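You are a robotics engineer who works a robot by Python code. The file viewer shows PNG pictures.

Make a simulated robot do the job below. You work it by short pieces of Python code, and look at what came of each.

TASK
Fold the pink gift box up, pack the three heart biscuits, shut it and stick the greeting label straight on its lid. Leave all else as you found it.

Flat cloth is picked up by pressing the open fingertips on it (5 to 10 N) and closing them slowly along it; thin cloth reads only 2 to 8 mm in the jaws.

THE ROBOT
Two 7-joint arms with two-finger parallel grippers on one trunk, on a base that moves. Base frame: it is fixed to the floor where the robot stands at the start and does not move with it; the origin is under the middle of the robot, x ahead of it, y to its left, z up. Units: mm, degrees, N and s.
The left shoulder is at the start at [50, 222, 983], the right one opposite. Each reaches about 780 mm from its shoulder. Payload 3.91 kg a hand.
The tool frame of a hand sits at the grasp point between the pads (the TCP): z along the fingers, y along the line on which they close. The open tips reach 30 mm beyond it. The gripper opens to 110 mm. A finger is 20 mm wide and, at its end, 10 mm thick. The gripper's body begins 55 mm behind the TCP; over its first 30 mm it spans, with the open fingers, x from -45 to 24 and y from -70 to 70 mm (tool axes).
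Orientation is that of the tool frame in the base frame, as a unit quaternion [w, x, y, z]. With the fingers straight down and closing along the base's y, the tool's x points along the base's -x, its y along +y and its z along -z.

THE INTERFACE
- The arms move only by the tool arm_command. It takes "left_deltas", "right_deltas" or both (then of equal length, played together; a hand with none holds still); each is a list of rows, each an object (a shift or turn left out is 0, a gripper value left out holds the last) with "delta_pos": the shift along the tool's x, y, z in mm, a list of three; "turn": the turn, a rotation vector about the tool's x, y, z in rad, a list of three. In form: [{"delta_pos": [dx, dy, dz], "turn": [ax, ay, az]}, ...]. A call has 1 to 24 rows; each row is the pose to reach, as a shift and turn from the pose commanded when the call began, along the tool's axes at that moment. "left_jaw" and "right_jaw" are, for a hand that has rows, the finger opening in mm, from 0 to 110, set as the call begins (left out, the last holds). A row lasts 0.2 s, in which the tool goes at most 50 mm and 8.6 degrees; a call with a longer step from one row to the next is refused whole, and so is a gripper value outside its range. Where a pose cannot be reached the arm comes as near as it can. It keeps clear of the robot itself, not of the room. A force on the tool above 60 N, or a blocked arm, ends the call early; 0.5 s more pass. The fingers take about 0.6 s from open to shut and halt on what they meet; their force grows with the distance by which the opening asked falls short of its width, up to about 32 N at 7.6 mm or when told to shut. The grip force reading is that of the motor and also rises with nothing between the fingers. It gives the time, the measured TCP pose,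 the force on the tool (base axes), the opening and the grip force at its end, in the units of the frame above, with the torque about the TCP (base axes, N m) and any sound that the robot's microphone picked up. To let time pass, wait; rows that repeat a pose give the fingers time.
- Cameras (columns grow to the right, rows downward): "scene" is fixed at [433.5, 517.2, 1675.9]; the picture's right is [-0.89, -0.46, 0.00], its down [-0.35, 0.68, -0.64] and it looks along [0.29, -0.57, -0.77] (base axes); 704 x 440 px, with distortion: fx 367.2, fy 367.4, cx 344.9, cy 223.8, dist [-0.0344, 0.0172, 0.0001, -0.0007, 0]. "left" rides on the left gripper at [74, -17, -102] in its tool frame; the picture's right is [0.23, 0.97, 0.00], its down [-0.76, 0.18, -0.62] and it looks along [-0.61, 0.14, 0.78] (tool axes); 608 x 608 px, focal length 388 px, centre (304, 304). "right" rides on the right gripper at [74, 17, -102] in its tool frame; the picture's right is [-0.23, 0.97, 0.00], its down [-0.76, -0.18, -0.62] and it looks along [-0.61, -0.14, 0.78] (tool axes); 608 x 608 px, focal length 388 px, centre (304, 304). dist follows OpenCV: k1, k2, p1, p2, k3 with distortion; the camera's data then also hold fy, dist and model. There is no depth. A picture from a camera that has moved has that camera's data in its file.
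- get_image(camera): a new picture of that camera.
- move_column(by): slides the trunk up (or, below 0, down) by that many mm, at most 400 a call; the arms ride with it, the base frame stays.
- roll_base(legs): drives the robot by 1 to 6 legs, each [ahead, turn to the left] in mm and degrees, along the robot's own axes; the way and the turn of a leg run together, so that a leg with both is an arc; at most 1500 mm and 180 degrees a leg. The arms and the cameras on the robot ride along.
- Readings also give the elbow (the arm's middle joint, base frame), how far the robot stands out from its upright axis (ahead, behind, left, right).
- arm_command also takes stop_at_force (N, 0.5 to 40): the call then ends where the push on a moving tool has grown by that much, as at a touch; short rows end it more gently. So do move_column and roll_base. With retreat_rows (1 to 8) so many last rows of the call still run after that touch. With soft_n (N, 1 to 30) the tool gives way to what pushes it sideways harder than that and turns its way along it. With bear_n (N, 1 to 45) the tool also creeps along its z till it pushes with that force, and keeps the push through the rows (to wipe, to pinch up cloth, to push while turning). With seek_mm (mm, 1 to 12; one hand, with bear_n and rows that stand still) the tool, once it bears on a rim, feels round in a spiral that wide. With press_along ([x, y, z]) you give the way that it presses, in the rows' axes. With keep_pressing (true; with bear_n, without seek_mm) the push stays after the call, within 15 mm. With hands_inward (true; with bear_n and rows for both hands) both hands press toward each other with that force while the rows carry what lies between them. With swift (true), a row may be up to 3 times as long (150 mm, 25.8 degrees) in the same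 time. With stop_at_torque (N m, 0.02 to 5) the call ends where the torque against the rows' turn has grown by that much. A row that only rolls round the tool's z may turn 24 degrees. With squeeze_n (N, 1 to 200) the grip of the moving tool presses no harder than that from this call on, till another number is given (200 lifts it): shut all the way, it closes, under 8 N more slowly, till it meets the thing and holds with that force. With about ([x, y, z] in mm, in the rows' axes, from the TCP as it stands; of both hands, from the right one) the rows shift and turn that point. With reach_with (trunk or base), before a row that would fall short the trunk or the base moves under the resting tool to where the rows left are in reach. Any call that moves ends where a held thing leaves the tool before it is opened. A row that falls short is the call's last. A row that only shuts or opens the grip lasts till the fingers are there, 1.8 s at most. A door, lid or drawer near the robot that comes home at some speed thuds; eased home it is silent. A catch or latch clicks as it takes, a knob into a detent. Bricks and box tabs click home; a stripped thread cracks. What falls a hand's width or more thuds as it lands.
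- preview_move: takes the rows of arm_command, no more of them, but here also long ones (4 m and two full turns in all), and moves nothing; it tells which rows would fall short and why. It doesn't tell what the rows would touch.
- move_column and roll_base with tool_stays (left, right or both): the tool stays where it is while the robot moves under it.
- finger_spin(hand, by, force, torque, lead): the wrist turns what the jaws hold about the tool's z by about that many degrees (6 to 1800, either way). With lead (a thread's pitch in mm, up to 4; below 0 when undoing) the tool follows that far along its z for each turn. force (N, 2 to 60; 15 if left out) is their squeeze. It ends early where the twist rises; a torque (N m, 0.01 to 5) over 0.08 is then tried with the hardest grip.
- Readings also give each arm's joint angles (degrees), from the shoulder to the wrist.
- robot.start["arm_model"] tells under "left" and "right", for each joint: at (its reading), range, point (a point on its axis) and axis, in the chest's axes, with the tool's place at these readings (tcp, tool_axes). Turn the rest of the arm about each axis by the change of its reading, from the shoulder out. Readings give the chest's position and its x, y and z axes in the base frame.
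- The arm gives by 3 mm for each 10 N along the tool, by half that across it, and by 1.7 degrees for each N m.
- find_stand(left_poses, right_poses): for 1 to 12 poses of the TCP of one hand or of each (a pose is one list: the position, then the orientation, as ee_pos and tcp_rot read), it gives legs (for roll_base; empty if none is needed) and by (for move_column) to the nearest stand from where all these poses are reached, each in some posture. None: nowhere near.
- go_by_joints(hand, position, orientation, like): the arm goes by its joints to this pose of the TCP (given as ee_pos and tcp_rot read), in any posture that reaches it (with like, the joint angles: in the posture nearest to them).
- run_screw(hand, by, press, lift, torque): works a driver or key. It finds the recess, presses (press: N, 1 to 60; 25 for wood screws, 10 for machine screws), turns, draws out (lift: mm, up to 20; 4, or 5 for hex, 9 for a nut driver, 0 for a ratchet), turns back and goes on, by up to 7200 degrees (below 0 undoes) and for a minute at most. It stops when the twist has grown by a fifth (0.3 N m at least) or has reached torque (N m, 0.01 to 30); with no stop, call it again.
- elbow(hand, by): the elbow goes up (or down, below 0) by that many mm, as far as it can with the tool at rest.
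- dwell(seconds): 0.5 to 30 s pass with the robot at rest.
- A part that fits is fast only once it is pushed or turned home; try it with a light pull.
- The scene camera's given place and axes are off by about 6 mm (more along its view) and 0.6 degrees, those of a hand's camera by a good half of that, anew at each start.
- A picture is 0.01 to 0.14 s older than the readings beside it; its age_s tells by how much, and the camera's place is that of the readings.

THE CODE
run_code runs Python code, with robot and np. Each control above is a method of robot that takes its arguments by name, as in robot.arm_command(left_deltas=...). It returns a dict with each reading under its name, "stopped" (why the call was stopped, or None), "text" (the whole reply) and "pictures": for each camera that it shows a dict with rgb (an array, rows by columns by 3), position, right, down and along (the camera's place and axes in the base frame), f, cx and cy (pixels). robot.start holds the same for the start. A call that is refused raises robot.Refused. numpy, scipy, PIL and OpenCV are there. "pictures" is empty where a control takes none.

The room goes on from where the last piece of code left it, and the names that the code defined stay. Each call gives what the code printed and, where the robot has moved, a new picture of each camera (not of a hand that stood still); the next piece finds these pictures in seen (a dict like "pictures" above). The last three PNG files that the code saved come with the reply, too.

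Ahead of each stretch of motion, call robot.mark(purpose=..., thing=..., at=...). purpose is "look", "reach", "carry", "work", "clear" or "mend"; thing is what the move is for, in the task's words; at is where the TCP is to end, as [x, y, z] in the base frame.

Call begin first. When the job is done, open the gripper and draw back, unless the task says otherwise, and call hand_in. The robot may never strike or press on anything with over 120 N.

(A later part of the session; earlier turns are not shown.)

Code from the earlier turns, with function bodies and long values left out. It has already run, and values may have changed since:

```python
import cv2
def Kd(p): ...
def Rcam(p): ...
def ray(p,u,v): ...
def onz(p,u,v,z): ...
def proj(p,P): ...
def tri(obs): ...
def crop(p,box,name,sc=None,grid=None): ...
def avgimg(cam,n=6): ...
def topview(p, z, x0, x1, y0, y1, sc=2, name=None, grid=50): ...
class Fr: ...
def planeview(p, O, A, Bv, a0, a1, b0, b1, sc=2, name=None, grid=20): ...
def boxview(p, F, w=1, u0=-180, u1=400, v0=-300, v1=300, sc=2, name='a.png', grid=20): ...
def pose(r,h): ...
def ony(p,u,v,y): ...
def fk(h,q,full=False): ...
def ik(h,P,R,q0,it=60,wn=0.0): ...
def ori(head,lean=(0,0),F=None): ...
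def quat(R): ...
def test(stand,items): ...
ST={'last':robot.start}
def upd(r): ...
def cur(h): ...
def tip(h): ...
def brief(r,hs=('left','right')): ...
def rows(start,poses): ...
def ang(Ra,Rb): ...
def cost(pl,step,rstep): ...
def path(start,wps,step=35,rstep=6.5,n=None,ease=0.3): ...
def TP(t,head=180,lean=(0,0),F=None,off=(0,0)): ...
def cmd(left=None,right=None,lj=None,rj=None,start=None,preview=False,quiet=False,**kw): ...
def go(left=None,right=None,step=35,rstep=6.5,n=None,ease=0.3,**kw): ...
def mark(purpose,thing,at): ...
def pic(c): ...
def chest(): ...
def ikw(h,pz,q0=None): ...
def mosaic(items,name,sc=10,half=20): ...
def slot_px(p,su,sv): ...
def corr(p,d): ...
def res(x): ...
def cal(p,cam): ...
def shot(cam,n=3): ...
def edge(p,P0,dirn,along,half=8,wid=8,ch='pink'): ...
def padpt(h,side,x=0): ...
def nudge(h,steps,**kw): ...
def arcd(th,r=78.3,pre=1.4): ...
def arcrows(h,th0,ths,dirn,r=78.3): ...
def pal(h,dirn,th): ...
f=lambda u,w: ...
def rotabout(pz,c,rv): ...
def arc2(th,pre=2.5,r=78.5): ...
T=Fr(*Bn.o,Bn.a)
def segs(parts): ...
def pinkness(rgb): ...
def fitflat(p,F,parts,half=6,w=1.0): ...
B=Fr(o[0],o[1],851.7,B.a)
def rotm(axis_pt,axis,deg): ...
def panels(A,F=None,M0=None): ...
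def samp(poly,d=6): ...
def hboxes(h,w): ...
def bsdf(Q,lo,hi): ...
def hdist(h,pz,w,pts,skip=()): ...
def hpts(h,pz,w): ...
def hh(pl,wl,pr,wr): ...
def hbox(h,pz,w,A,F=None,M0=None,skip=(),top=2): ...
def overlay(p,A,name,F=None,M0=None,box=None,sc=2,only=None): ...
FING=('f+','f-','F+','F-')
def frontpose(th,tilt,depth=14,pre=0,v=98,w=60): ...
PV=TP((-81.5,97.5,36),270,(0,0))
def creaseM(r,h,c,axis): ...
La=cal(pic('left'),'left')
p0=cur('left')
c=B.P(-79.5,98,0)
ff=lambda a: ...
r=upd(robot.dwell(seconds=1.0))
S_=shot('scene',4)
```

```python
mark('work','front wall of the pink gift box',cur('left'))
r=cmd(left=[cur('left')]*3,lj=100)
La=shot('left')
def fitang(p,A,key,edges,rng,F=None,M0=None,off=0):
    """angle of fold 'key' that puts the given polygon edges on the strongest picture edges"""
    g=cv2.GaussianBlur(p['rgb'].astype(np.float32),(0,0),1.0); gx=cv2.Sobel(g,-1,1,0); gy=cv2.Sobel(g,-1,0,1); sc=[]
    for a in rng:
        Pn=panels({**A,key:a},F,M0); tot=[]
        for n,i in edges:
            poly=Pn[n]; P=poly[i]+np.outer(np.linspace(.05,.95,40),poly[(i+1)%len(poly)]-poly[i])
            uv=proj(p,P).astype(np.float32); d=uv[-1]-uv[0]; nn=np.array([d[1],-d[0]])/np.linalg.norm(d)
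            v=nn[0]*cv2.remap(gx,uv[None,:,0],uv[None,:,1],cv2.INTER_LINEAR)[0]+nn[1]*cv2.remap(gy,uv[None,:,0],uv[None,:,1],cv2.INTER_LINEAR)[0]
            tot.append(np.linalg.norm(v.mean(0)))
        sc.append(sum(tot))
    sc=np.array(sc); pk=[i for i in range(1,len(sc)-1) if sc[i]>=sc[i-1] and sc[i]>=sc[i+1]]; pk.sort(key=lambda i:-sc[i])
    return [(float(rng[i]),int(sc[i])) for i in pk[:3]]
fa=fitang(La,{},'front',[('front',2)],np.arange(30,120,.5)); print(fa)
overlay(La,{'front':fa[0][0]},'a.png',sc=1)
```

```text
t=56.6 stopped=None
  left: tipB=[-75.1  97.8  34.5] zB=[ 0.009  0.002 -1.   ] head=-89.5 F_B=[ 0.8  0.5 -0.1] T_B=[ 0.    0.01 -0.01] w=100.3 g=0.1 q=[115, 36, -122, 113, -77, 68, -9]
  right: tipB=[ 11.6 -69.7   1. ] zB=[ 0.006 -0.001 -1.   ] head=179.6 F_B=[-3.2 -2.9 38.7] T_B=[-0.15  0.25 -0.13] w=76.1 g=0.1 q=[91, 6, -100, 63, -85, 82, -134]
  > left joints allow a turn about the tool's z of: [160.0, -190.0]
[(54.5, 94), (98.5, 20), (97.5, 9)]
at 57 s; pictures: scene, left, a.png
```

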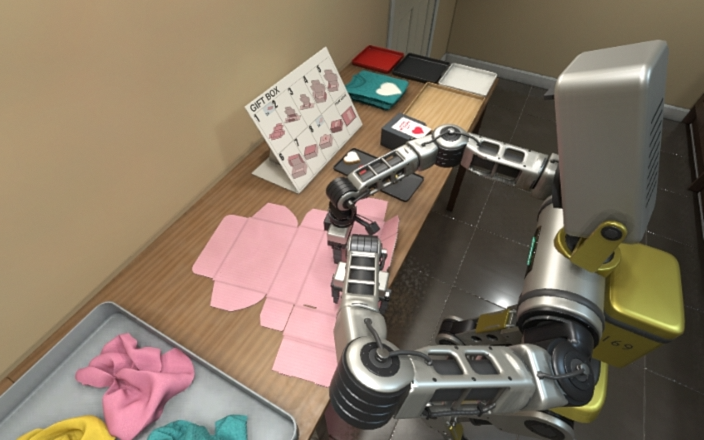

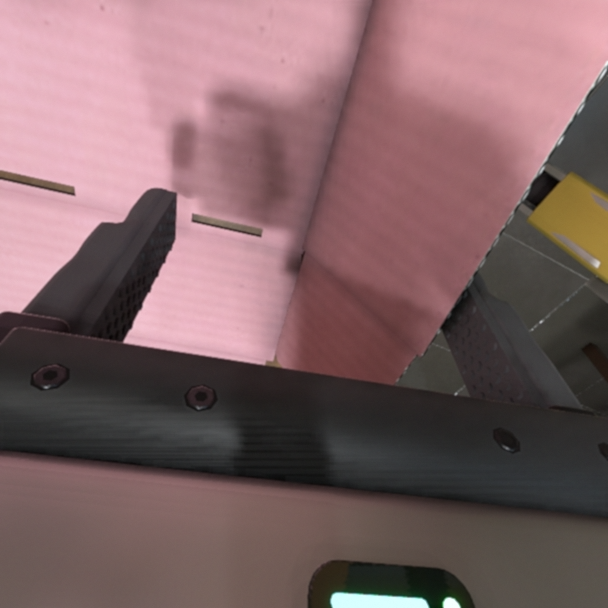

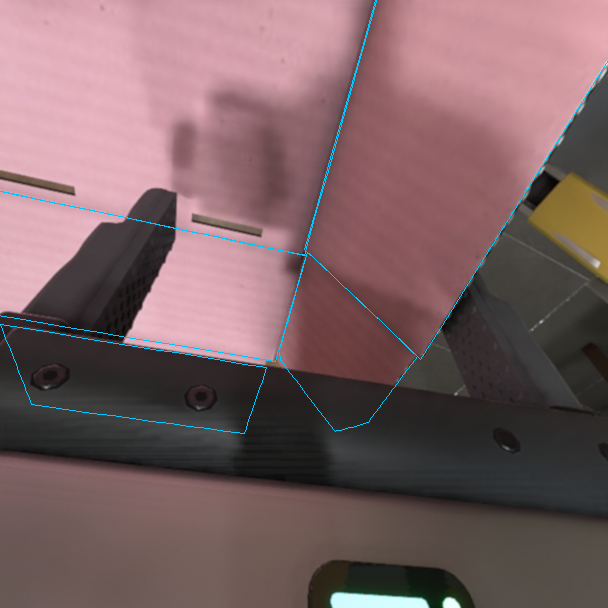

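```python
def fp(u,w_,v=108,op=100): return TP((u,v,w_),270,(0,0),off=(0,op/2+.4))
def fover(th,r=68): t=np.radians(th); return fp(-79.5-r*np.cos(t)-1.5*np.sin(t),r*np.sin(t)-1.5*np.cos(t))
pl=[fp(-120,40,101),fp(-104,52,106),fp(-82,63),fover(108),fover(123),fover(135),fover(143),fover(147),fover(141),fover(124),fover(104),fp(-100,58,104),fp(-122,44,100),fp(-130,37,98)]
d=min(hh(a,100,cur('right'),76)[0] for a in pl); print(d); assert d>5
mark('work','front wall of the pink gift box',pl[7])
r=cmd(left=pl)
La=shot('left'); fa=fitang(La,{},'front',[('front',2)],np.arange(30,130,.5)); print(fa)
overlay(La,{'front':fa[0][0]},'a.png',sc=1)
```

```text
12.8
t=59.7 stopped=None
  left: tipB=[-82.1  96.9  35.8] zB=[ 0.003  0.003 -1.   ] head=-90.2 F_B=[-0.6 -0.2 -0.2] T_B=[-0.03  0.03  0.01] w=100.2 g=0.1 q=[115, 36, -121, 113, -77, 68, -9]
  right: tipB=[ 11.6 -69.7   1. ] zB=[ 0.006 -0.001 -1.   ] head=179.6 F_B=[-4.1 -2.6 38.9] T_B=[-0.13  0.23 -0.13] w=76.1 g=0.1 q=[90, 6, -100, 63, -85, 81, -134]
  > left joints allow a turn about the tool's z of: [160.0, -190.0]
[(69.5, 112), (68.5, 38), (97.0, 36)]
at 60 s; pictures: scene, left, a.png
```

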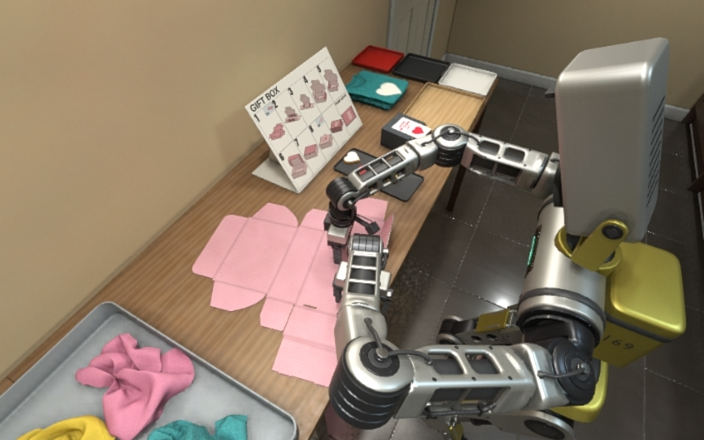

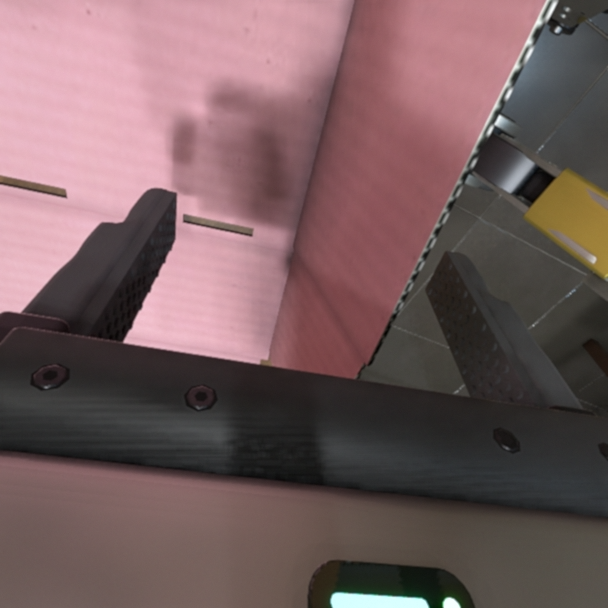

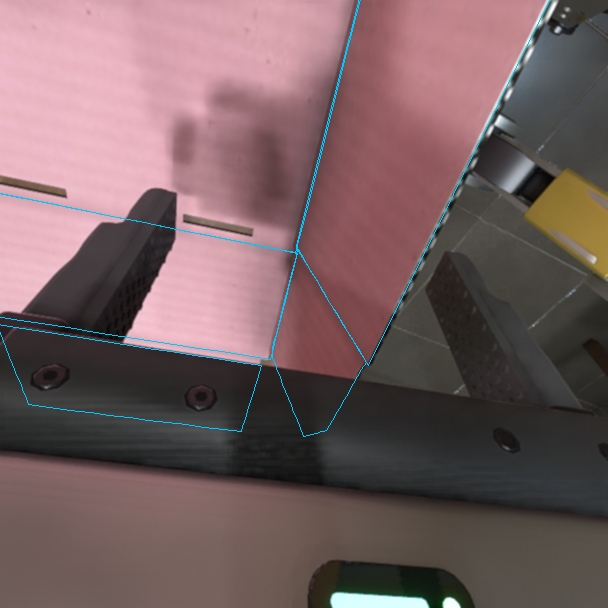

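```python
Bf=fitflat(shot('scene',3),B,['tuck','dust','bear','side']); o=Bf.P(-0.8,0,0); B=Fr(o[0],o[1],851.7,Bf.a)
brief(ST['last'])
g0=TP((-79.5,97,36),270,(0,0))
def carry(s,lift,lean):
    o=B.o+(T.o-B.o)*s; F=Fr(o[0],o[1],B.o[2],B.a+(T.a-B.a)*s)
    return rotabout(TP((-79.5,97,36+lift),270,(0,0),F=F),F.P(-79.5,97,lift),F.D(0,-lean,0)),F
def rod(t,tilt,F=None,yaw=0):
    F=F or T; pz=TP(t,90,(0,-(90-tilt)),F=F); return rotabout(pz,F.P(t),(0,0,yaw))
wr=[TP((14,-80,30),178,(0,-3)),TP((60,-170,62),150,(0,-22)),rod((240,-212,34),38)]
n=20
pr=path(cur('right'),wr,n=n)
ss=np.clip((np.arange(1,n+1)-5)/(n-5),0,1); ss=ss-0.8*np.sin(2*np.pi*ss)/(2*np.pi)
pl=[];qq=None;qr=None
for s,b in zip(ss,pr):
    lift=135*s**1.3; a,F=carry(s,lift,20*s); pl.append(a)
    sl=np.degrees(np.arcsin(lift/463)); M0=np.eye(4); M0[2,3]=lift; M0=M0@rotm((-79.5,0,0),(0,1,0),sl)
    qr,e,_=ikw('right',b,qr); qq,e2,_=ikw('left',a,qq)
    print(hh(a,3,b,0)[0],hbox('right',b,0,{'front':90-20*s-sl},F,M0),round(hpts('right',b,0)[:,2].min()-850.3),qr.round(),qq.round())
print(max(ang(a[1],b[1]) for a,b in zip(pr,pr[1:])),max(np.linalg.norm(a[0]-b[0]) for a,b in zip(pr,pr[1:])))
cmd(left=pl,right=pr,preview=True);
```

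```text
n 41 res 0.28 [689.   60.5 851.7] 11.58
t=59.7 stopped=None
  left: tipB=[-83.1  96.7  35.8] zB=[ 0.003  0.003 -1.   ] head=-90.0 F_B=[-0.6 -0.2 -0.2] T_B=[-0.03  0.03  0.01] w=100.2 g=0.1 q=[115, 36, -121, 113, -77, 68, -9]
  right: tipB=[ 11.2 -69.6   1. ] zB=[ 0.006 -0.001 -1.   ] head=179.8 F_B=[-4.1 -2.6 38.9] T_B=[-0.13  0.23 -0.13] w=76.1 g=0.1 q=[90, 6, -100, 63, -85, 81, -134]
  > left joints allow a turn about the tool's z of: [160.0, -190.0]
35.0 base/f-:23.9 sideR/f-:43.7 25 [  92.    8.  -97.   64.  -84.   83. -135.] [ 100.   41. -103.  113.  -85.   81.   -8.]
45.7 base/f-:33.6 sideR/f-:43.3 35 [  92.   10.  -96.   64.  -82.   83. -135.] [  98.   41. -101.  113.  -86.   83.   -8.]
59.7 base/f-:40.0 sideR/f-:42.8 41 [  92.   12.  -95.   62.  -80.   84. -134.] [  98.   41. -101.  113.  -86.   83.   -8.]
74.0 base/f-:45.9 sideR/f-:46.0 47 [  92.   13.  -93.   59.  -78.   84. -134.] [  98.   41. -101.  113.  -86.   83.   -8.]
91.3 sideR/f-:51.0 base/f-:53.6 52 [  91.   14.  -92.   55.  -76.   85. -135.] [  98.   41. -101.  113.  -86.   83.   -8.]
111.5 sideR/f-:54.3 beR/f-:60.4 56 [  91.   15.  -90.   50.  -74.   85. -136.] [  98.   41. -101.  113.  -87.   83.   -7.]
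133.5 sideR/f-:55.3 beR/f-:57.6 58 [  90.   16.  -88.   45.  -72.   86. -136.] [  98.   42. -101.  114.  -87.   83.   -7.]
153.8 sideR/f-:53.5 beR/f-:53.9 58 [  89.   16.  -87.   41.  -70.   87. -134.] [  99.   42. -101.  116.  -87.   83.   -6.]
177.8 beR/f-:50.0 sideR/f-:50.0 58 [  89.   15.  -87.   33.  -67.   88. -134.] [ 100.   43. -101.  118.  -88.   83.   -6.]
206.5 beR/f-:46.5 sideR/f-:48.6 58 [  88.   12.  -87.   23.  -64.   91. -134.] [ 102.   43. -101.  121.  -88.   83.   -4.]
237.6 beR/f-:43.2 sideR/f-:50.7 57 [  88.    6.  -85.    8.  -62.   95. -136.] [ 104.   44. -101.  124.  -88.   83.   -3.]
264.7 beR/f-:39.8 sideR/f-:58.3 56 [  88.    5.  -86.    2.  -59.   96. -134.] [ 108.   45. -101.  128.  -88.   83.   -2.]
292.9 beR/f-:36.6 dustR/f+:62.8 54 [  87.    5.  -89.    2.  -53.   97. -130.] [ 111.   46. -101.  132.  -87.   84.   -1.]
321.2 beR/f-:42.6 dustR/f+:51.5 51 [  86.    8.  -91.    2.  -48.   96. -124.] [ 115.   47. -100.  135.  -85.   84.   -0.]
347.8 dustR/f+:40.3 beR/f-:55.9 48 [  85.    9.  -93.    2.  -44.   95. -119.] [119.  48. -99. 137. -83.  84.  -0.]
371.2 dustR/f+:33.3 beR/f-:69.2 45 [  85.   10.  -93.    2.  -41.   94. -115.] [122.  48. -98. 139. -81.  85.  -0.]
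390.5 dustR/f-:29.7 beR/f-:80.2 41 [  84.   11.  -93.    2.  -39.   93. -112.] [124.  49. -97. 140. -80.  85.  -0.]
405.6 dustR/f-:27.4 beR/f-:88.3 37 [  83.   12.  -92.    2.  -37.   93. -109.] [125.  49. -96. 140. -79.  85.  -0.]
415.1 dustR/f-:25.8 beR/body:90.0 32 [  82.   12.  -92.    2.  -37.   92. -106.] [126.  49. -96. 141. -78.  86.  -0.]
418.5 dustR/f-:24.6 beR/body:87.3 28 [  81.   12.  -90.    2.  -37.   91. -103.] [126.  49. -96. 141. -78.  86.  -1.]
7.51059958244588 22.526452594550925
right hand would fall short: row 11, 12, 13, 14, 15, 16, 17, 18, 19, 20 (row 11: the arm is stretched; short by 4.0 mm and 2.0 degrees; no clear posture reaches the last pose from here; it does with the base 100.0 mm ahead and 0.0 to the left; it does with the tool turned by [0.0, -19.0, -24.0] degrees about the base axes; with reach_with the robot looks for a place from which the rows are in reach)
at 60 s; pictures: scene
```

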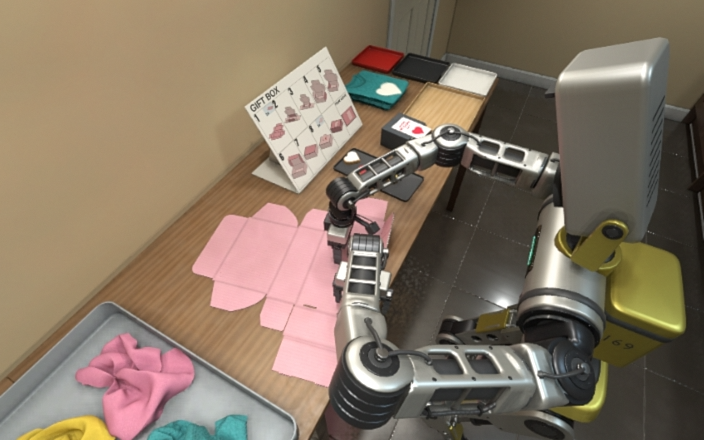

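```python
wr=[TP((14,-80,30),178,(0,-3)),TP((40,-160,62),148,(-8,-20)),rod((222,-212,34),38,yaw=-24)]
pr=path(cur('right'),wr,n=n); qr=None
for s,a,b in zip(ss,pl,pr):
    lift=135*s**1.3; _,F=carry(s,lift,20*s)
    sl=np.degrees(np.arcsin(lift/463)); M0=np.eye(4); M0[2,3]=lift; M0=M0@rotm((-79.5,0,0),(0,1,0),sl)
    qr,e,_=ikw('right',b,qr)
    print(hh(a,3,b,0)[0],hbox('right',b,0,{'front':90-20*s-sl},F,M0),round(hpts('right',b,0)[:,2].min()-850.3),qr.round())
for pz in (rod((230,-192,12),36,yaw=-24),rod((240,-165,13),35,yaw=-24),rod((245,-152,45),22,yaw=-24)): print(ikw('right',pz,qr)[0].round(),round(hpts('right',pz,0)[:,2].min()-850.3))
print(max(ang(a[1],b[1]) for a,b in zip(pr,pr[1:])))
cmd(left=pl,right=pr,preview=True);
```

```text
36.3 base/f-:26.9 sideR/f-:44.2 28 [  92.    8.  -97.   64.  -83.   83. -135.]
48.3 base/f-:35.8 sideR/f-:43.3 37 [  92.   11.  -96.   65.  -82.   83. -133.]
62.4 base/f-:43.0 sideR/f-:44.3 44 [  92.   14.  -94.   66.  -81.   82. -131.]
76.3 sideR/f-:49.3 base/f-:49.4 51 [  92.   18.  -92.   66.  -80.   81. -129.]
91.8 sideR/f-:54.1 base/f-:56.7 55 [  91.   21.  -90.   67.  -79.   79. -126.]
107.5 sideR/f-:56.7 base/f-:64.4 58 [  90.   25.  -88.   68.  -79.   77. -123.]
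120.6 sideR/f-:56.2 beR/f-:65.3 59 [  88.   27.  -86.   68.  -78.   76. -119.]
136.5 sideR/f-:53.6 inR/f-:58.0 59 [  87.   29.  -84.   66.  -76.   75. -116.]
158.5 sideR/f-:49.5 inR/f-:50.8 58 [  86.   30.  -83.   64.  -73.   75. -112.]
186.2 inR/f-:43.6 sideR/f-:43.8 57 [  84.   31.  -81.   62.  -71.   74. -107.]
212.0 sideR/f-:40.4 inR/f-:40.5 57 [  83.   33.  -80.   60.  -69.   74. -103.]
237.4 beR/f-:36.1 sideR/f-:43.7 55 [ 82.  34. -79.  59. -67.  72. -98.]
265.3 beR/f-:30.8 inR/body:44.3 53 [ 80.  35. -77.  58. -65.  71. -93.]
293.8 beR/f-:28.3 inR/body:33.9 51 [ 78.  37. -76.  58. -64.  69. -88.]
320.7 inR/body:33.0 beR/f-:39.2 48 [ 77.  38. -74.  59. -64.  67. -83.]
344.4 dustR/f+:37.7 inR/body:39.8 44 [ 75.  39. -73.  59. -63.  65. -78.]
361.7 dustR/f-:30.2 inR/body:44.8 40 [ 73.  40. -72.  61. -63.  62. -73.]
369.2 dustR/f-:24.7 inR/body:46.5 36 [ 72.  41. -71.  62. -63.  60. -68.]
373.6 dustR/f-:21.9 inR/body:45.4 32 [ 70.  41. -70.  63. -64.  58. -64.]
376.3 dustR/f-:21.2 inR/body:42.5 28 [ 68.  42. -69.  65. -64.  55. -59.]
[ 65.  38. -68.  61. -64.  53. -63.] 5
[ 66.  34. -68.  58. -64.  51. -62.] 6
[ 61.  33. -60.  58. -55.  49. -72.] 28
8.903274453437257
every row is in reach
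at 60 s; pictures: scene
```

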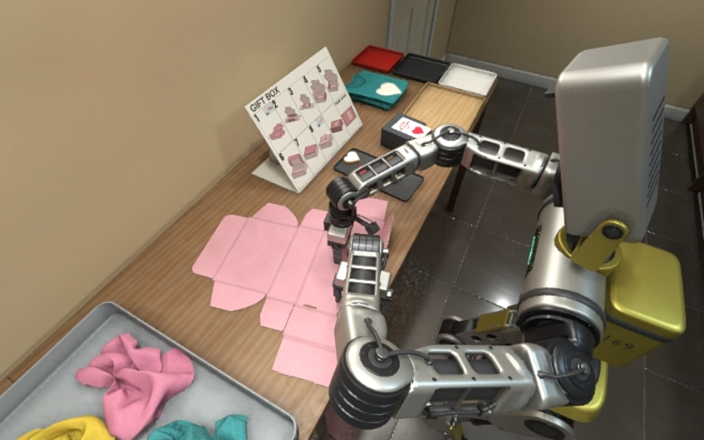

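```python
def cmdpose(h):
    p,R=cur(h); F=R.T@np.array(ST['last'][h+'_ft_force']); return (p-R@(F*np.array([.15,.15,.3])),R)
n=23
pr=path(cur('right'),wr,n=n)
ss=np.clip((np.arange(1,n+1)-6)/(n-6),0,1); ss=ss-0.8*np.sin(2*np.pi*ss)/(2*np.pi)
pl=[carry(s,135*s**1.3,20*s)[0] for s in ss]
print(max(ang(a[1],b[1]) for a,b in zip(pr,pr[1:])))
mark('carry','pink gift box (square it and lift its front)',pl[-1])
r=cmd(left=pl,right=pr,lj=0,rj=0,start={'right':cmdpose('right')})
B=Fr(*T.o,T.a); brief(r)
sl=np.degrees(np.arcsin(135/463)); M0=np.eye(4); M0[2,3]=135; M0=M0@rotm((-79.5,0,0),(0,1,0),sl)
S_=shot('scene'); overlay(S_,{'front':70-sl},'a.png',M0=M0,box=(180,150,480,420),sc=4)
R_=shot('right'); overlay(R_,{'front':70-sl},'b.png',M0=M0,sc=1)
```

```text
7.765761183954367
t=65.4 stopped=None
  left: tipB=[-157.9  121.2  170.4] zB=[ 0.328 -0.077 -0.941] head=-103.0 F_B=[ 0.1 -0.   0. ] T_B=[0.12 0.03 0.01] w=2.7 g=32.0 q=[141, 48, -110, 141, -74, 76, -4]
  right: tipB=[  75.4 -252.5   25.6] zB=[ 0.464  0.631 -0.621] head=53.4 F_B=[ 0.2 -0.2  0.8] T_B=[ 0.03 -0.02  0.01] w=0.0 g=25.8 q=[75, 43, -83, 65, -53, 50, -64]
  > left joints allow a turn about the tool's z of: [170.0, -180.0]
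  > right joints allow a turn about the tool's z of: [270.0, -110.0]
t=65.4 stopped=None
  left: tipB=[-89.5 100.1 170.4] zB=[ 0.337 -0.001 -0.941] head=-90.0 F_B=[0.1 0.  0. ] T_B=[0.11 0.05 0.01] w=2.7 g=32.0 q=[141, 48, -110, 141, -74, 76, -4]
  right: tipB=[ 222.  -211.4   25.6] zB=[ 0.31   0.719 -0.621] head=66.4 F_B=[ 0.2 -0.2  0.8] T_B=[ 0.03 -0.01  0.01] w=0.0 g=25.8 q=[75, 43, -83, 65, -53, 50, -64]
  > left joints allow a turn about the tool's z of: [170.0, -180.0]
  > right joints allow a turn about the tool's z of: [270.0, -110.0]
at 65 s; pictures: scene, right, left, a.png, b.png
```

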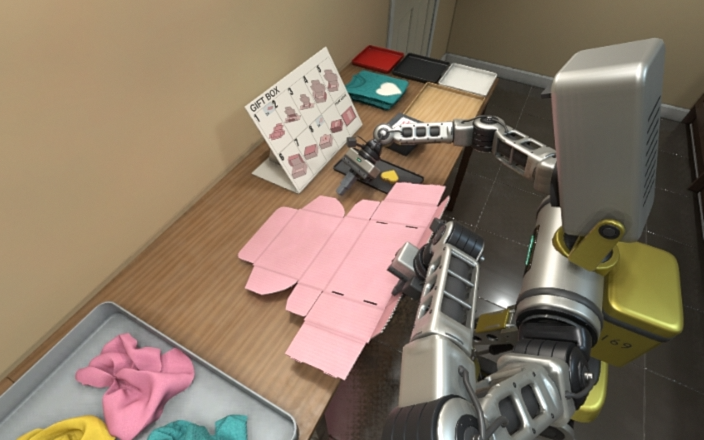

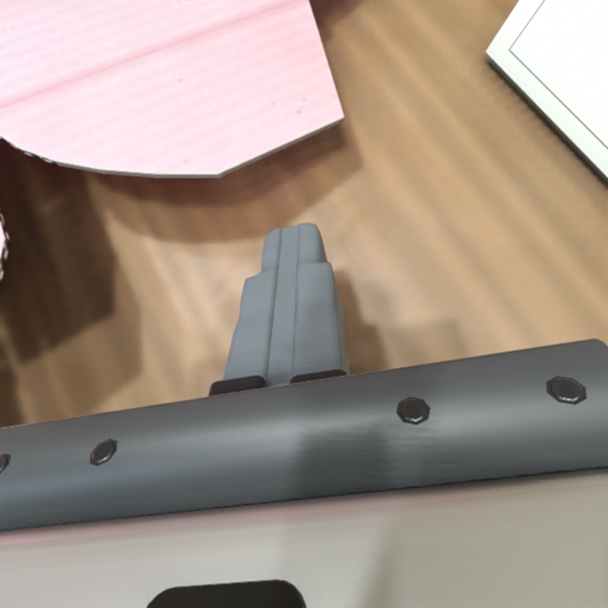

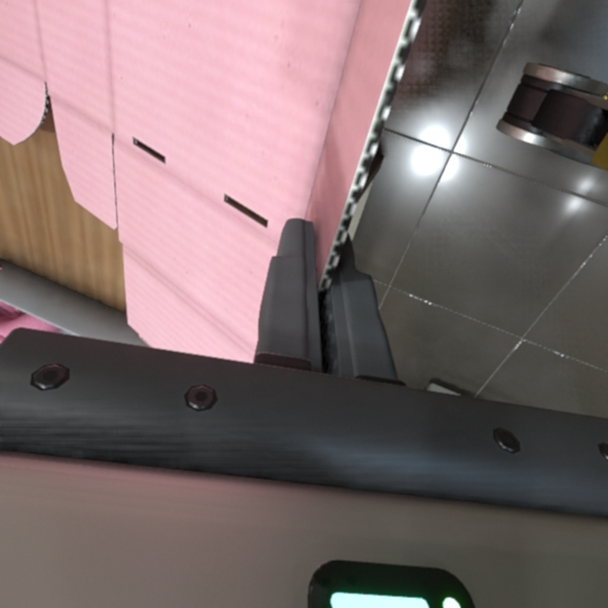

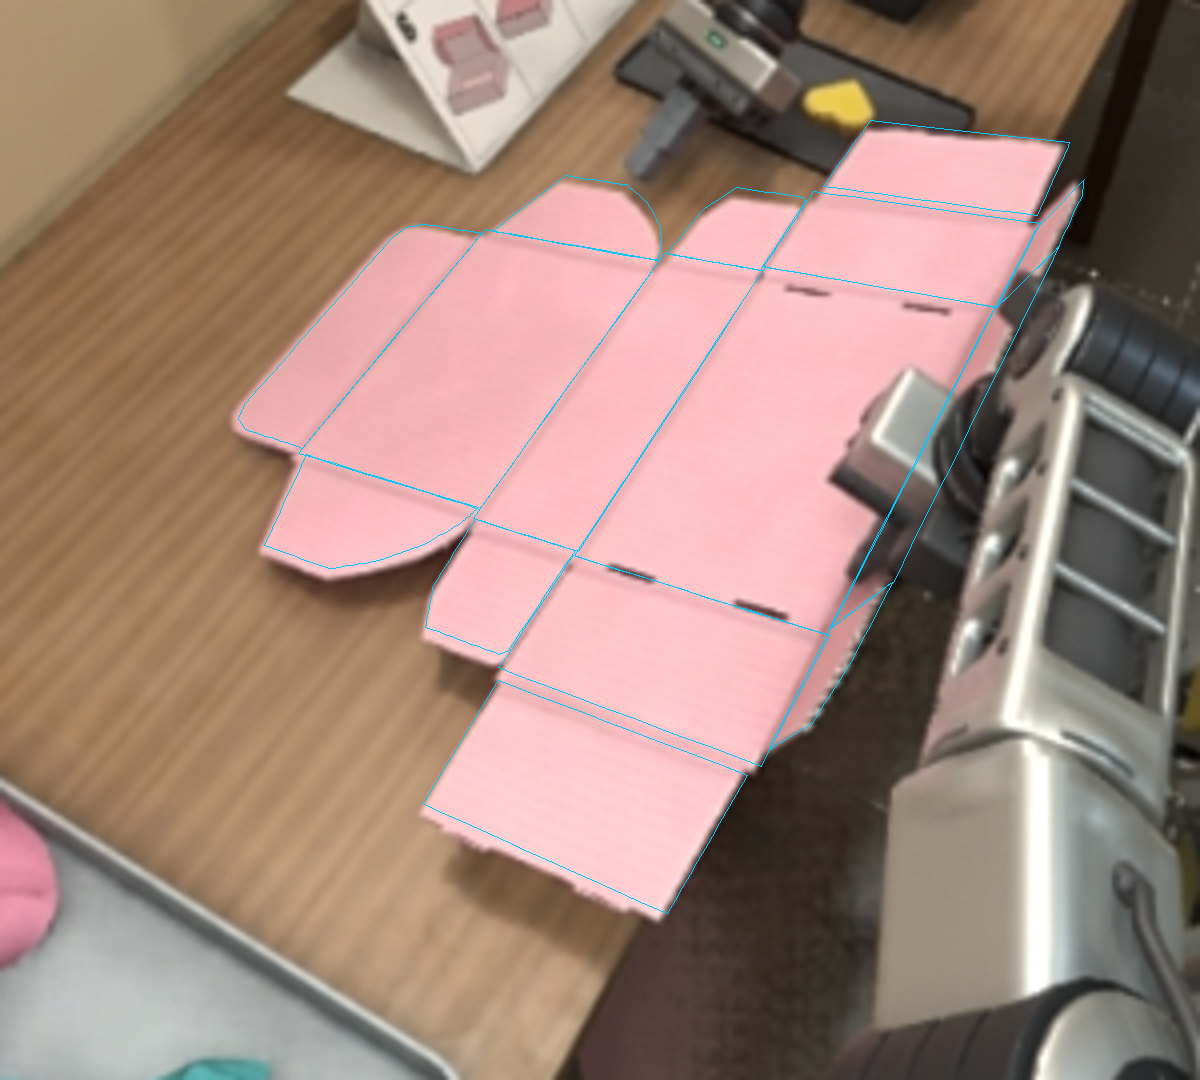

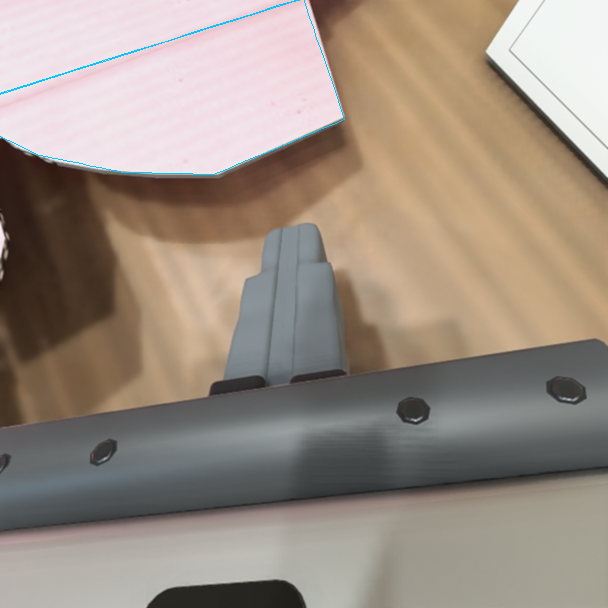

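```python
def cmdpose(h):
    p,R=cur(h); F=R.T@np.array(ST['last'][h+'_ft_force']); return (p-R@(F*np.array([.4,.4,.5])),R)
for a,b in (((335.1,197.8),(219,175)),((320.3,195.1),(343,118))):
    X,e=tri([(S_,*a),(R_,*b)]); print(B.inv(X).round(1),np.round(e,1))
```

```text
[ 213.4 -177.8   39.7] [0.4 0.4]
[ 266.2 -177.8   25.8] [0.4 0.4]
at 65 s; pictures: none, as the robot has not moved
```

```python
wr=[rod((229,-195,12),36,yaw=-24),rod((238,-175,11),35,yaw=-24),rod((246,-158,15),33,yaw=-24),rod((254,-150,42),22,yaw=-24)]
n=15
pr=path(cur('right'),wr,n=11,ease=0.2); pr+= [pr[-1]]*4
ss=np.clip((np.arange(1,n+1)-5)/(n-5),0,1); ss=ss-0.7*np.sin(2*np.pi*ss)/(2*np.pi)
pl=[carry(1,135*(1-s)-3*s,20-6*s)[0] for s in ss]
print([round(hpts('right',b,0)[:,2].min()-850.3) for b in pr],[B.inv(b[0]+30*b[1][:,2]).round().tolist() for b in pr[:8]])
mark('reach','lid and back wall of the pink gift box',pr[-1])
r=cmd(left=pl,right=pr)
S_=shot('scene'); M0=rotm((-42,0,0),(0,-1,0),8); overlay(S_,{'front':68},'a.png',M0=M0,box=(180,150,480,420),sc=4)
```

```text
[11, 6, 5, 4, 6, 9, 14, 19, 23, 24, 25, 25, 25, 25, 25] [[225.0, -205.0, 18.0], [228.0, -198.0, 13.0], [232.0, -189.0, 11.0], [237.0, -178.0, 11.0], [243.0, -164.0, 13.0], [247.0, -157.0, 17.0], [250.0, -154.0, 21.0], [252.0, -152.0, 26.0]]
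t=68.9 stopped=None
  left: tipB=[-88.8  95.6  31.1] zB=[ 0.25  -0.003 -0.968] head=-89.2 F_B=[ 1.4  0.8 -0.5] T_B=[-0.21 -0.13  0.63] w=2.7 g=31.7 q=[121, 41, -126, 143, -103, 65, 11]
  right: tipB=[ 253.6 -151.    40. ] zB=[ 0.379  0.846 -0.376] head=66.3 F_B=[-2.  -1.7 -1.8] T_B=[ 0.02 -0.05  0.01] w=0.0 g=24.7 q=[66, 34, -70, 55, -44, 46, -78]
  > left joints allow a turn about the tool's z of: [180.0, -160.0]
  > right joints allow a turn about the tool's z of: [290.0, -100.0]
at 69 s; pictures: scene, right, left, a.png
```

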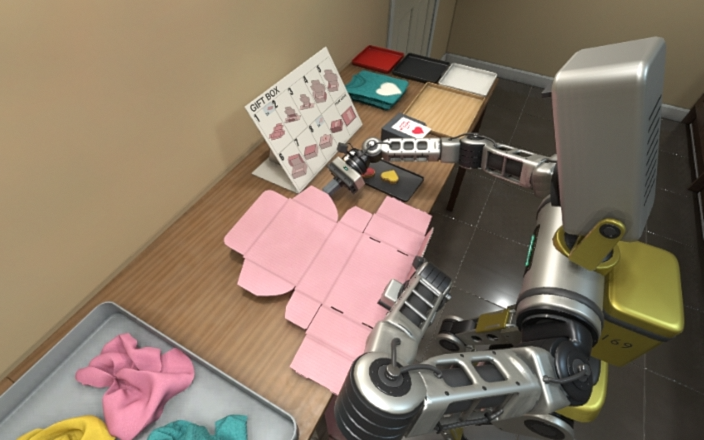

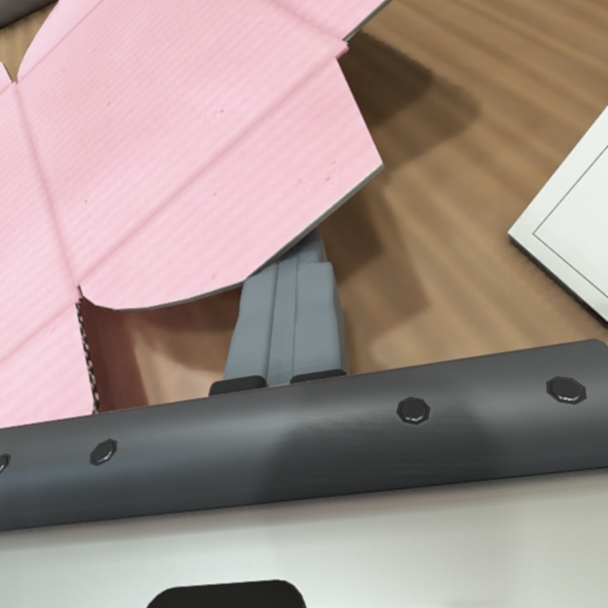

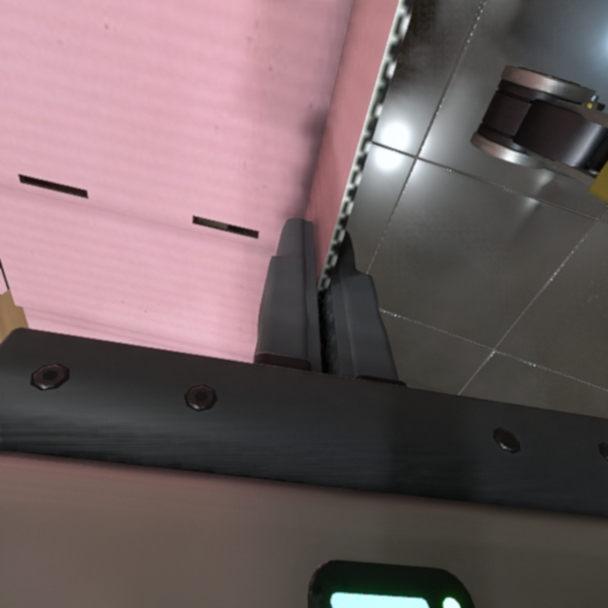

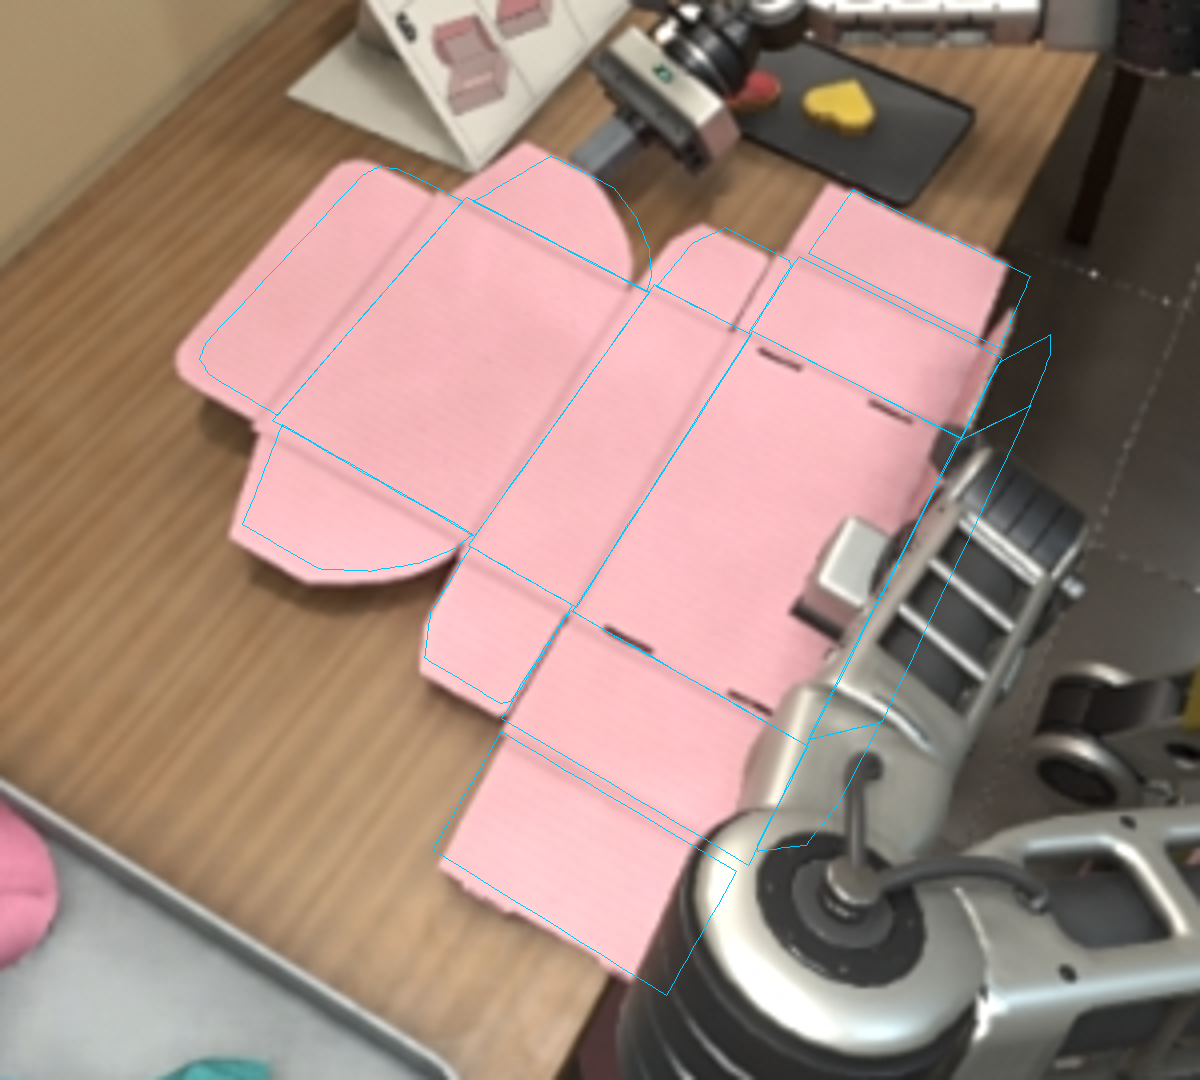

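```python
mark('work','lid and back wall of the pink gift box',rod((250,-162,43),18,yaw=-24))
r=go(right=[rod((250,-162,43),18,yaw=-24)],n=3)
PLh=TP((15,30,16),180,(0,0))
wl=[TP((-98,96,66),268,(-13,0)),TP((-92,90,94),255,(-9,0)),TP((-40,62,92),220,(-3,0)),TP((8,36,52),188,(0,0)),PLh]
pl=[cur('left')]+path(cur('left'),wl,n=15,ease=0.25)
print([hbox('left',a,76,{'front':76},top=1) for a in pl[2:]],max(ang(a[1],b[1]) for a,b in zip(pl,pl[1:])))
```

```text
t=70.0 stopped=None
  left: tipB=[-88.5  95.8  32.9] zB=[ 0.246 -0.001 -0.969] head=-89.9 F_B=[ 1.4  0.7 -0.7] T_B=[-0.1  -0.11  0.25] w=2.7 g=32.0 q=[121, 40, -126, 143, -102, 64, 10]
  right: tipB=[ 250.9 -161.3   44.6] zB=[ 0.386  0.871 -0.304] head=65.6 F_B=[-0.4 -0.  -0.9] T_B=[-0.02 -0.02 -0.01] w=0.0 g=25.2 q=[63, 35, -66, 55, -40, 48, -83]
  > right joints allow a turn about the tool's z of: [290.0, -100.0]
['front/f+:36.1', 'front/f+:32.6', 'front/f+:28.8', 'front/f+:20.8', 'front/f+:14.8', 'front/f+:13.8', 'front/f+:18.9', 'front/f+:31.7', 'front/f+:46.1', 'front/f+:59.5', 'base/f+:66.7', 'base/f+:56.1', 'base/f+:40.9', 'base/f+:16.0'] 7.956460197491611
at 70 s; pictures: scene, right
```

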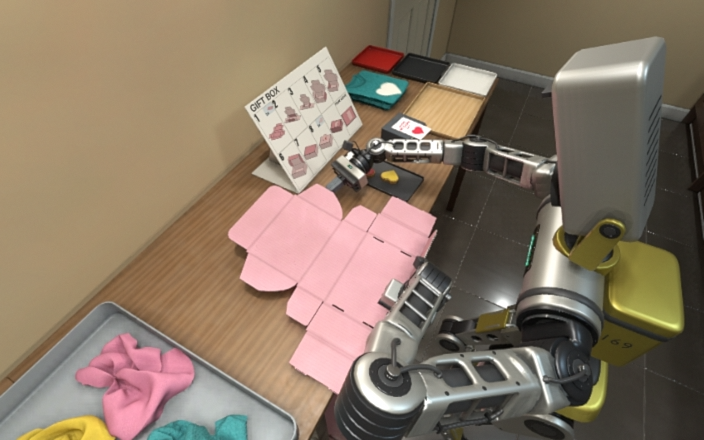

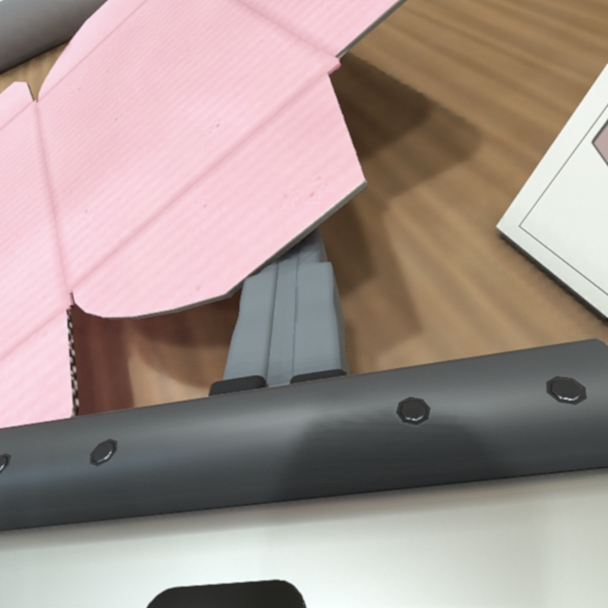

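```python
PLh=TP((15,30,20),180,(0,0))
wl=[TP((-98,96,66),268,(-13,0)),TP((-92,90,96),255,(-9,0)),TP((-40,62,94),220,(-3,0)),TP((8,36,55),188,(0,0)),PLh]
pl=[cur('left')]+path(cur('left'),wl,n=15,ease=0.25)
mark('reach','pink gift box (hold its base down)',TP((15,30,1)))
r=cmd(left=pl+[TP((15,30,8),180),TP((15,30,-2),180)],lj=76)
mark('work','pink gift box (hold its base down)',TP((15,30,1)))
r=cmd(left=[cur('left')]*3,bear_n=26,keep_pressing=True)
S_=shot('scene'); B=fitflat(S_,B,['side'],half=12); print(T.inv(B.o),B.a-T.a)
overlay(S_,{'front':70,'back':18},'a.png',box=(180,150,480,420),sc=4)
```

```text
t=74.4 stopped=None
  left: tipB=[15.8 29.7  2.8] zB=[ 0.004  0.    -1.   ] head=179.6 F_B=[ 0.   3.  12.7] T_B=[-0.01  0.03  0.06] w=75.9 g=0.0 q=[104, 25, -114, 103, -82, 70, -108]
  right: tipB=[ 249.4 -161.3   44.6] zB=[ 0.387  0.87  -0.307] head=65.5 F_B=[ 0.4  0.2 -3. ] T_B=[-0.02 -0.02 -0.02] w=0.0 g=24.7 q=[63, 35, -66, 55, -40, 48, -83]
  > left joints allow a turn about the tool's z of: [60.0, -290.0]
t=75.3 stopped=None
  left: tipB=[15.8 29.6  2.7] zB=[ 0.004  0.    -1.   ] head=179.6 F_B=[-2.6  6.2 25. ] T_B=[0.04 0.08 0.02] w=75.9 g=0.0 q=[103, 25, -114, 102, -82, 70, -108]
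  right: tipB=[ 250.6 -161.9   44.4] zB=[ 0.386  0.87  -0.306] head=66.1 F_B=[ 0.3  0.5 -1.6] T_B=[-0.01 -0.03  0.01] w=0.0 g=24.8 q=[63, 34, -66, 55, -40, 48, -83]
  > left joints allow a turn about the tool's z of: [60.0, -290.0]
n 22 res 0.24 [596.9  46.4 851.7] -0.65
[0.75586113 1.43587189 0.        ] 0.7979849018645532
at 75 s; pictures: scene, left, a.png
```

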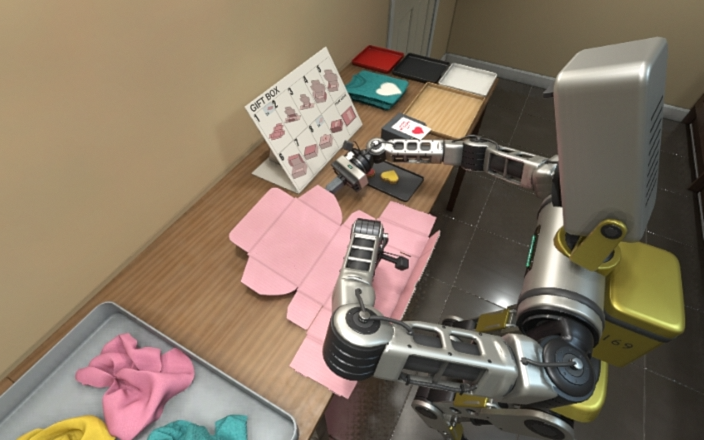

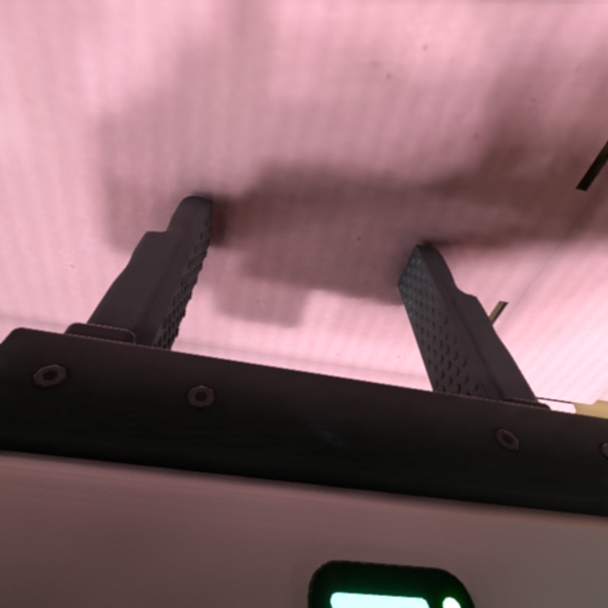

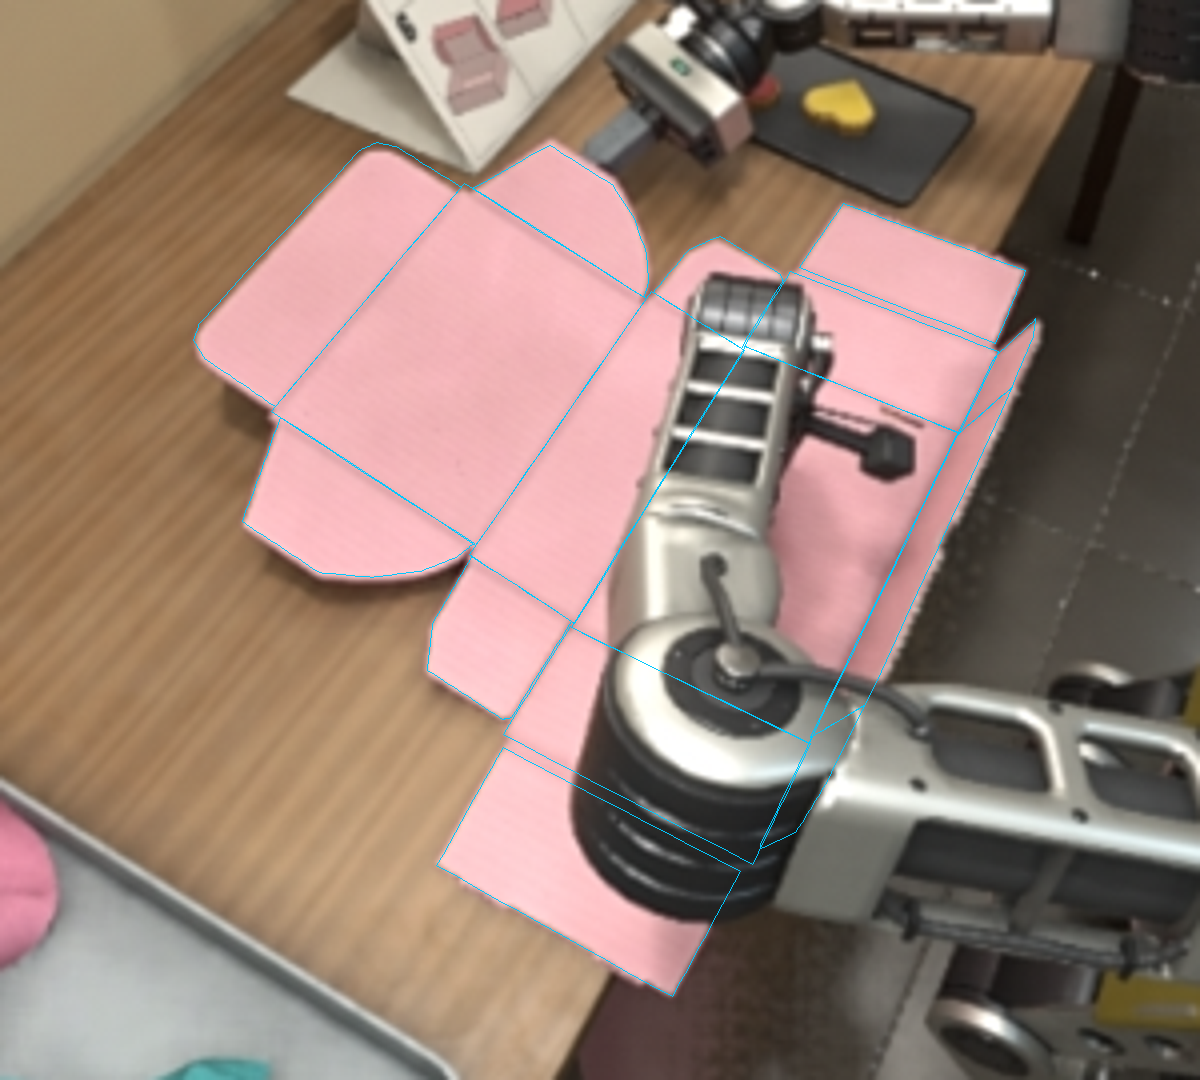

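```python
def rodA(al,r=174,v=None,yaw=None,tilt=None):
    v=np.interp(al,[15,45],[-162,-140]) if v is None else v
    yaw=np.interp(al,[15,75],[-24,0]) if yaw is None else yaw
    tilt=np.interp(al,[15,90,160],[18,18,26]) if tilt is None else tilt
    t=np.radians(al); return rod((79.5+r*np.cos(t),v,r*np.sin(t)),tilt,F=B,yaw=yaw)
qr=None
PF=TP((40,252,2),180,(0,12))
for al in (20,30,45,60,75,90,110,130,145,160,165):
    pz=rodA(al); qr,e,_=ikw('right',pz,qr); A={'front':70,'back':al,'lid':4}
    print(al,hbox('right',pz,0,A,skip=FING),'| L base',hbox('left',cur('left'),76,{**A},top=3) if al<=90 else '', '| L flap',hbox('left',PF,40,A,skip=('f+','f-','F+','F-')),qr.round(),round(e,1))
print(ikw('left',PF)[0].round(), hpts('left',PF,40)[:,1].max())
```

```text
20 beR/body:34.7 dustR/body:56.2 | L base base/f+:2.7 sideL/f+:47.4 front/cam:51.4 | L flap inL/body:80.3 beL/body:91.3 [ 64.  34. -65.  55. -43.  51. -81.] 0.0
30 beR/body:47.8 dustR/body:52.8 | L base base/f+:2.7 sideL/f+:47.4 front/cam:51.4 | L flap inL/body:80.3 beL/body:83.4 [ 66.  35. -64.  57. -44.  55. -78.] 0.0
45 dustR/body:41.3 beR/body:68.9 | L base base/f+:2.7 sideL/f+:47.4 front/cam:51.4 | L flap beL/body:68.3 inL/body:80.3 [ 68.  37. -64.  63. -44.  59. -74.] 0.0
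60 dustR/body:37.9 beR/body:89.5 | L base base/f+:2.7 sideL/f+:47.4 front/cam:51.4 | L flap beL/body:53.8 dustL/body:62.3 [ 70.  41. -63.  70. -43.  64. -72.] 0.0
75 dustR/body:36.9 lid/body:100.9 | L base base/f+:2.7 lid/blk:26.1 back/body:40.2 | L flap dustL/body:39.4 beL/body:42.3 [ 70.  45. -63.  77. -41.  67. -71.] 0.0
90 dustR/body:37.3 lid/body:100.9 | L base lid/blk:-7.7 base/f+:2.7 tuck/wrist:8.3 | L flap dustL/body:29.0 beL/body:38.8 [ 67.  52. -62.  91. -41.  61. -67.] 0.0
110 dustR/body:38.4 lid/body:98.9 | L base  | L flap dustL/body:26.8 beL/body:42.3 [ 63.  62. -61. 107. -43.  55. -63.] 0.0
130 dustR/body:41.0 feR/body:79.8 | L base  | L flap dustL/body:36.7 beL/body:52.8 [ 57.  69. -61. 120. -45.  49. -63.] 0.0
145 dustR/body:43.8 feR/body:56.0 | L base  | L flap dustL/body:60.0 beL/body:64.8 [ 51.  73. -62. 125. -49.  44. -65.] 0.0
160 feR/body:37.4 dustR/body:47.4 | L base  | L flap beL/body:79.0 inL/body:80.3 [ 44.  74. -64. 128. -53.  40. -68.] 0.0
165 feR/body:31.1 inR/blk:36.1 | L base  | L flap inL/body:80.3 beL/body:83.8 [ 41.  73. -63. 127. -54.  39. -70.] 0.0
[  83.   65.  -90.   97.  -83.   78. -149.] 396.8290372940469
at 75 s; pictures: none, as the robot has not moved
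```

```python
als=[18,25,34,44,54,63,70,74,72,65,56,47,40,35,33]
pr=[rodA(a,v=(None if i<8 else -140),yaw=(None if i<8 else np.interp(a,[33,74],[-14,0]))) for i,a in enumerate(als)]
print(max(ang(a[1],b[1]) for a,b in zip(pr,pr[1:])),hbox('right',pr[-1],0,{'back':33},skip=FING))
mark('work','back wall of the pink gift box',pr[7])
r=cmd(right=pr)
S_=shot('scene'); fa=fitang(S_,{'front':70},'back',[('tuck',3),('dustL',4),('dustL',5)],np.arange(10,70,.5)); print(fa)
overlay(S_,{'front':70,'back':fa[0][0]},'a.png',box=(180,130,480,420),sc=4)
```

```text
4.000000000000001 dustR/body:46.2 beR/body:50.4
t=79.4 stopped=None
  left: tipB=[15.5 27.9  2.7] zB=[ 0.004 -0.    -1.   ] head=178.8 F_B=[-1.7  6.  23.5] T_B=[0.01 0.1  0.06] w=75.9 g=0.0 q=[103, 25, -114, 102, -82, 70, -108]
  right: tipB=[ 224.7 -140.2   93.2] zB=[ 0.229  0.924 -0.306] head=75.4 F_B=[0.4 0.2 0.3] T_B=[ 0.   -0.02  0.01] w=0.0 g=25.3 q=[69, 33, -67, 54, -40, 59, -80]
  > right joints allow a turn about the tool's z of: [280.0, -100.0]
[(37.5, 154), (68.0, 78), (65.0, 72)]
at 79 s; pictures: scene, right, a.png
```

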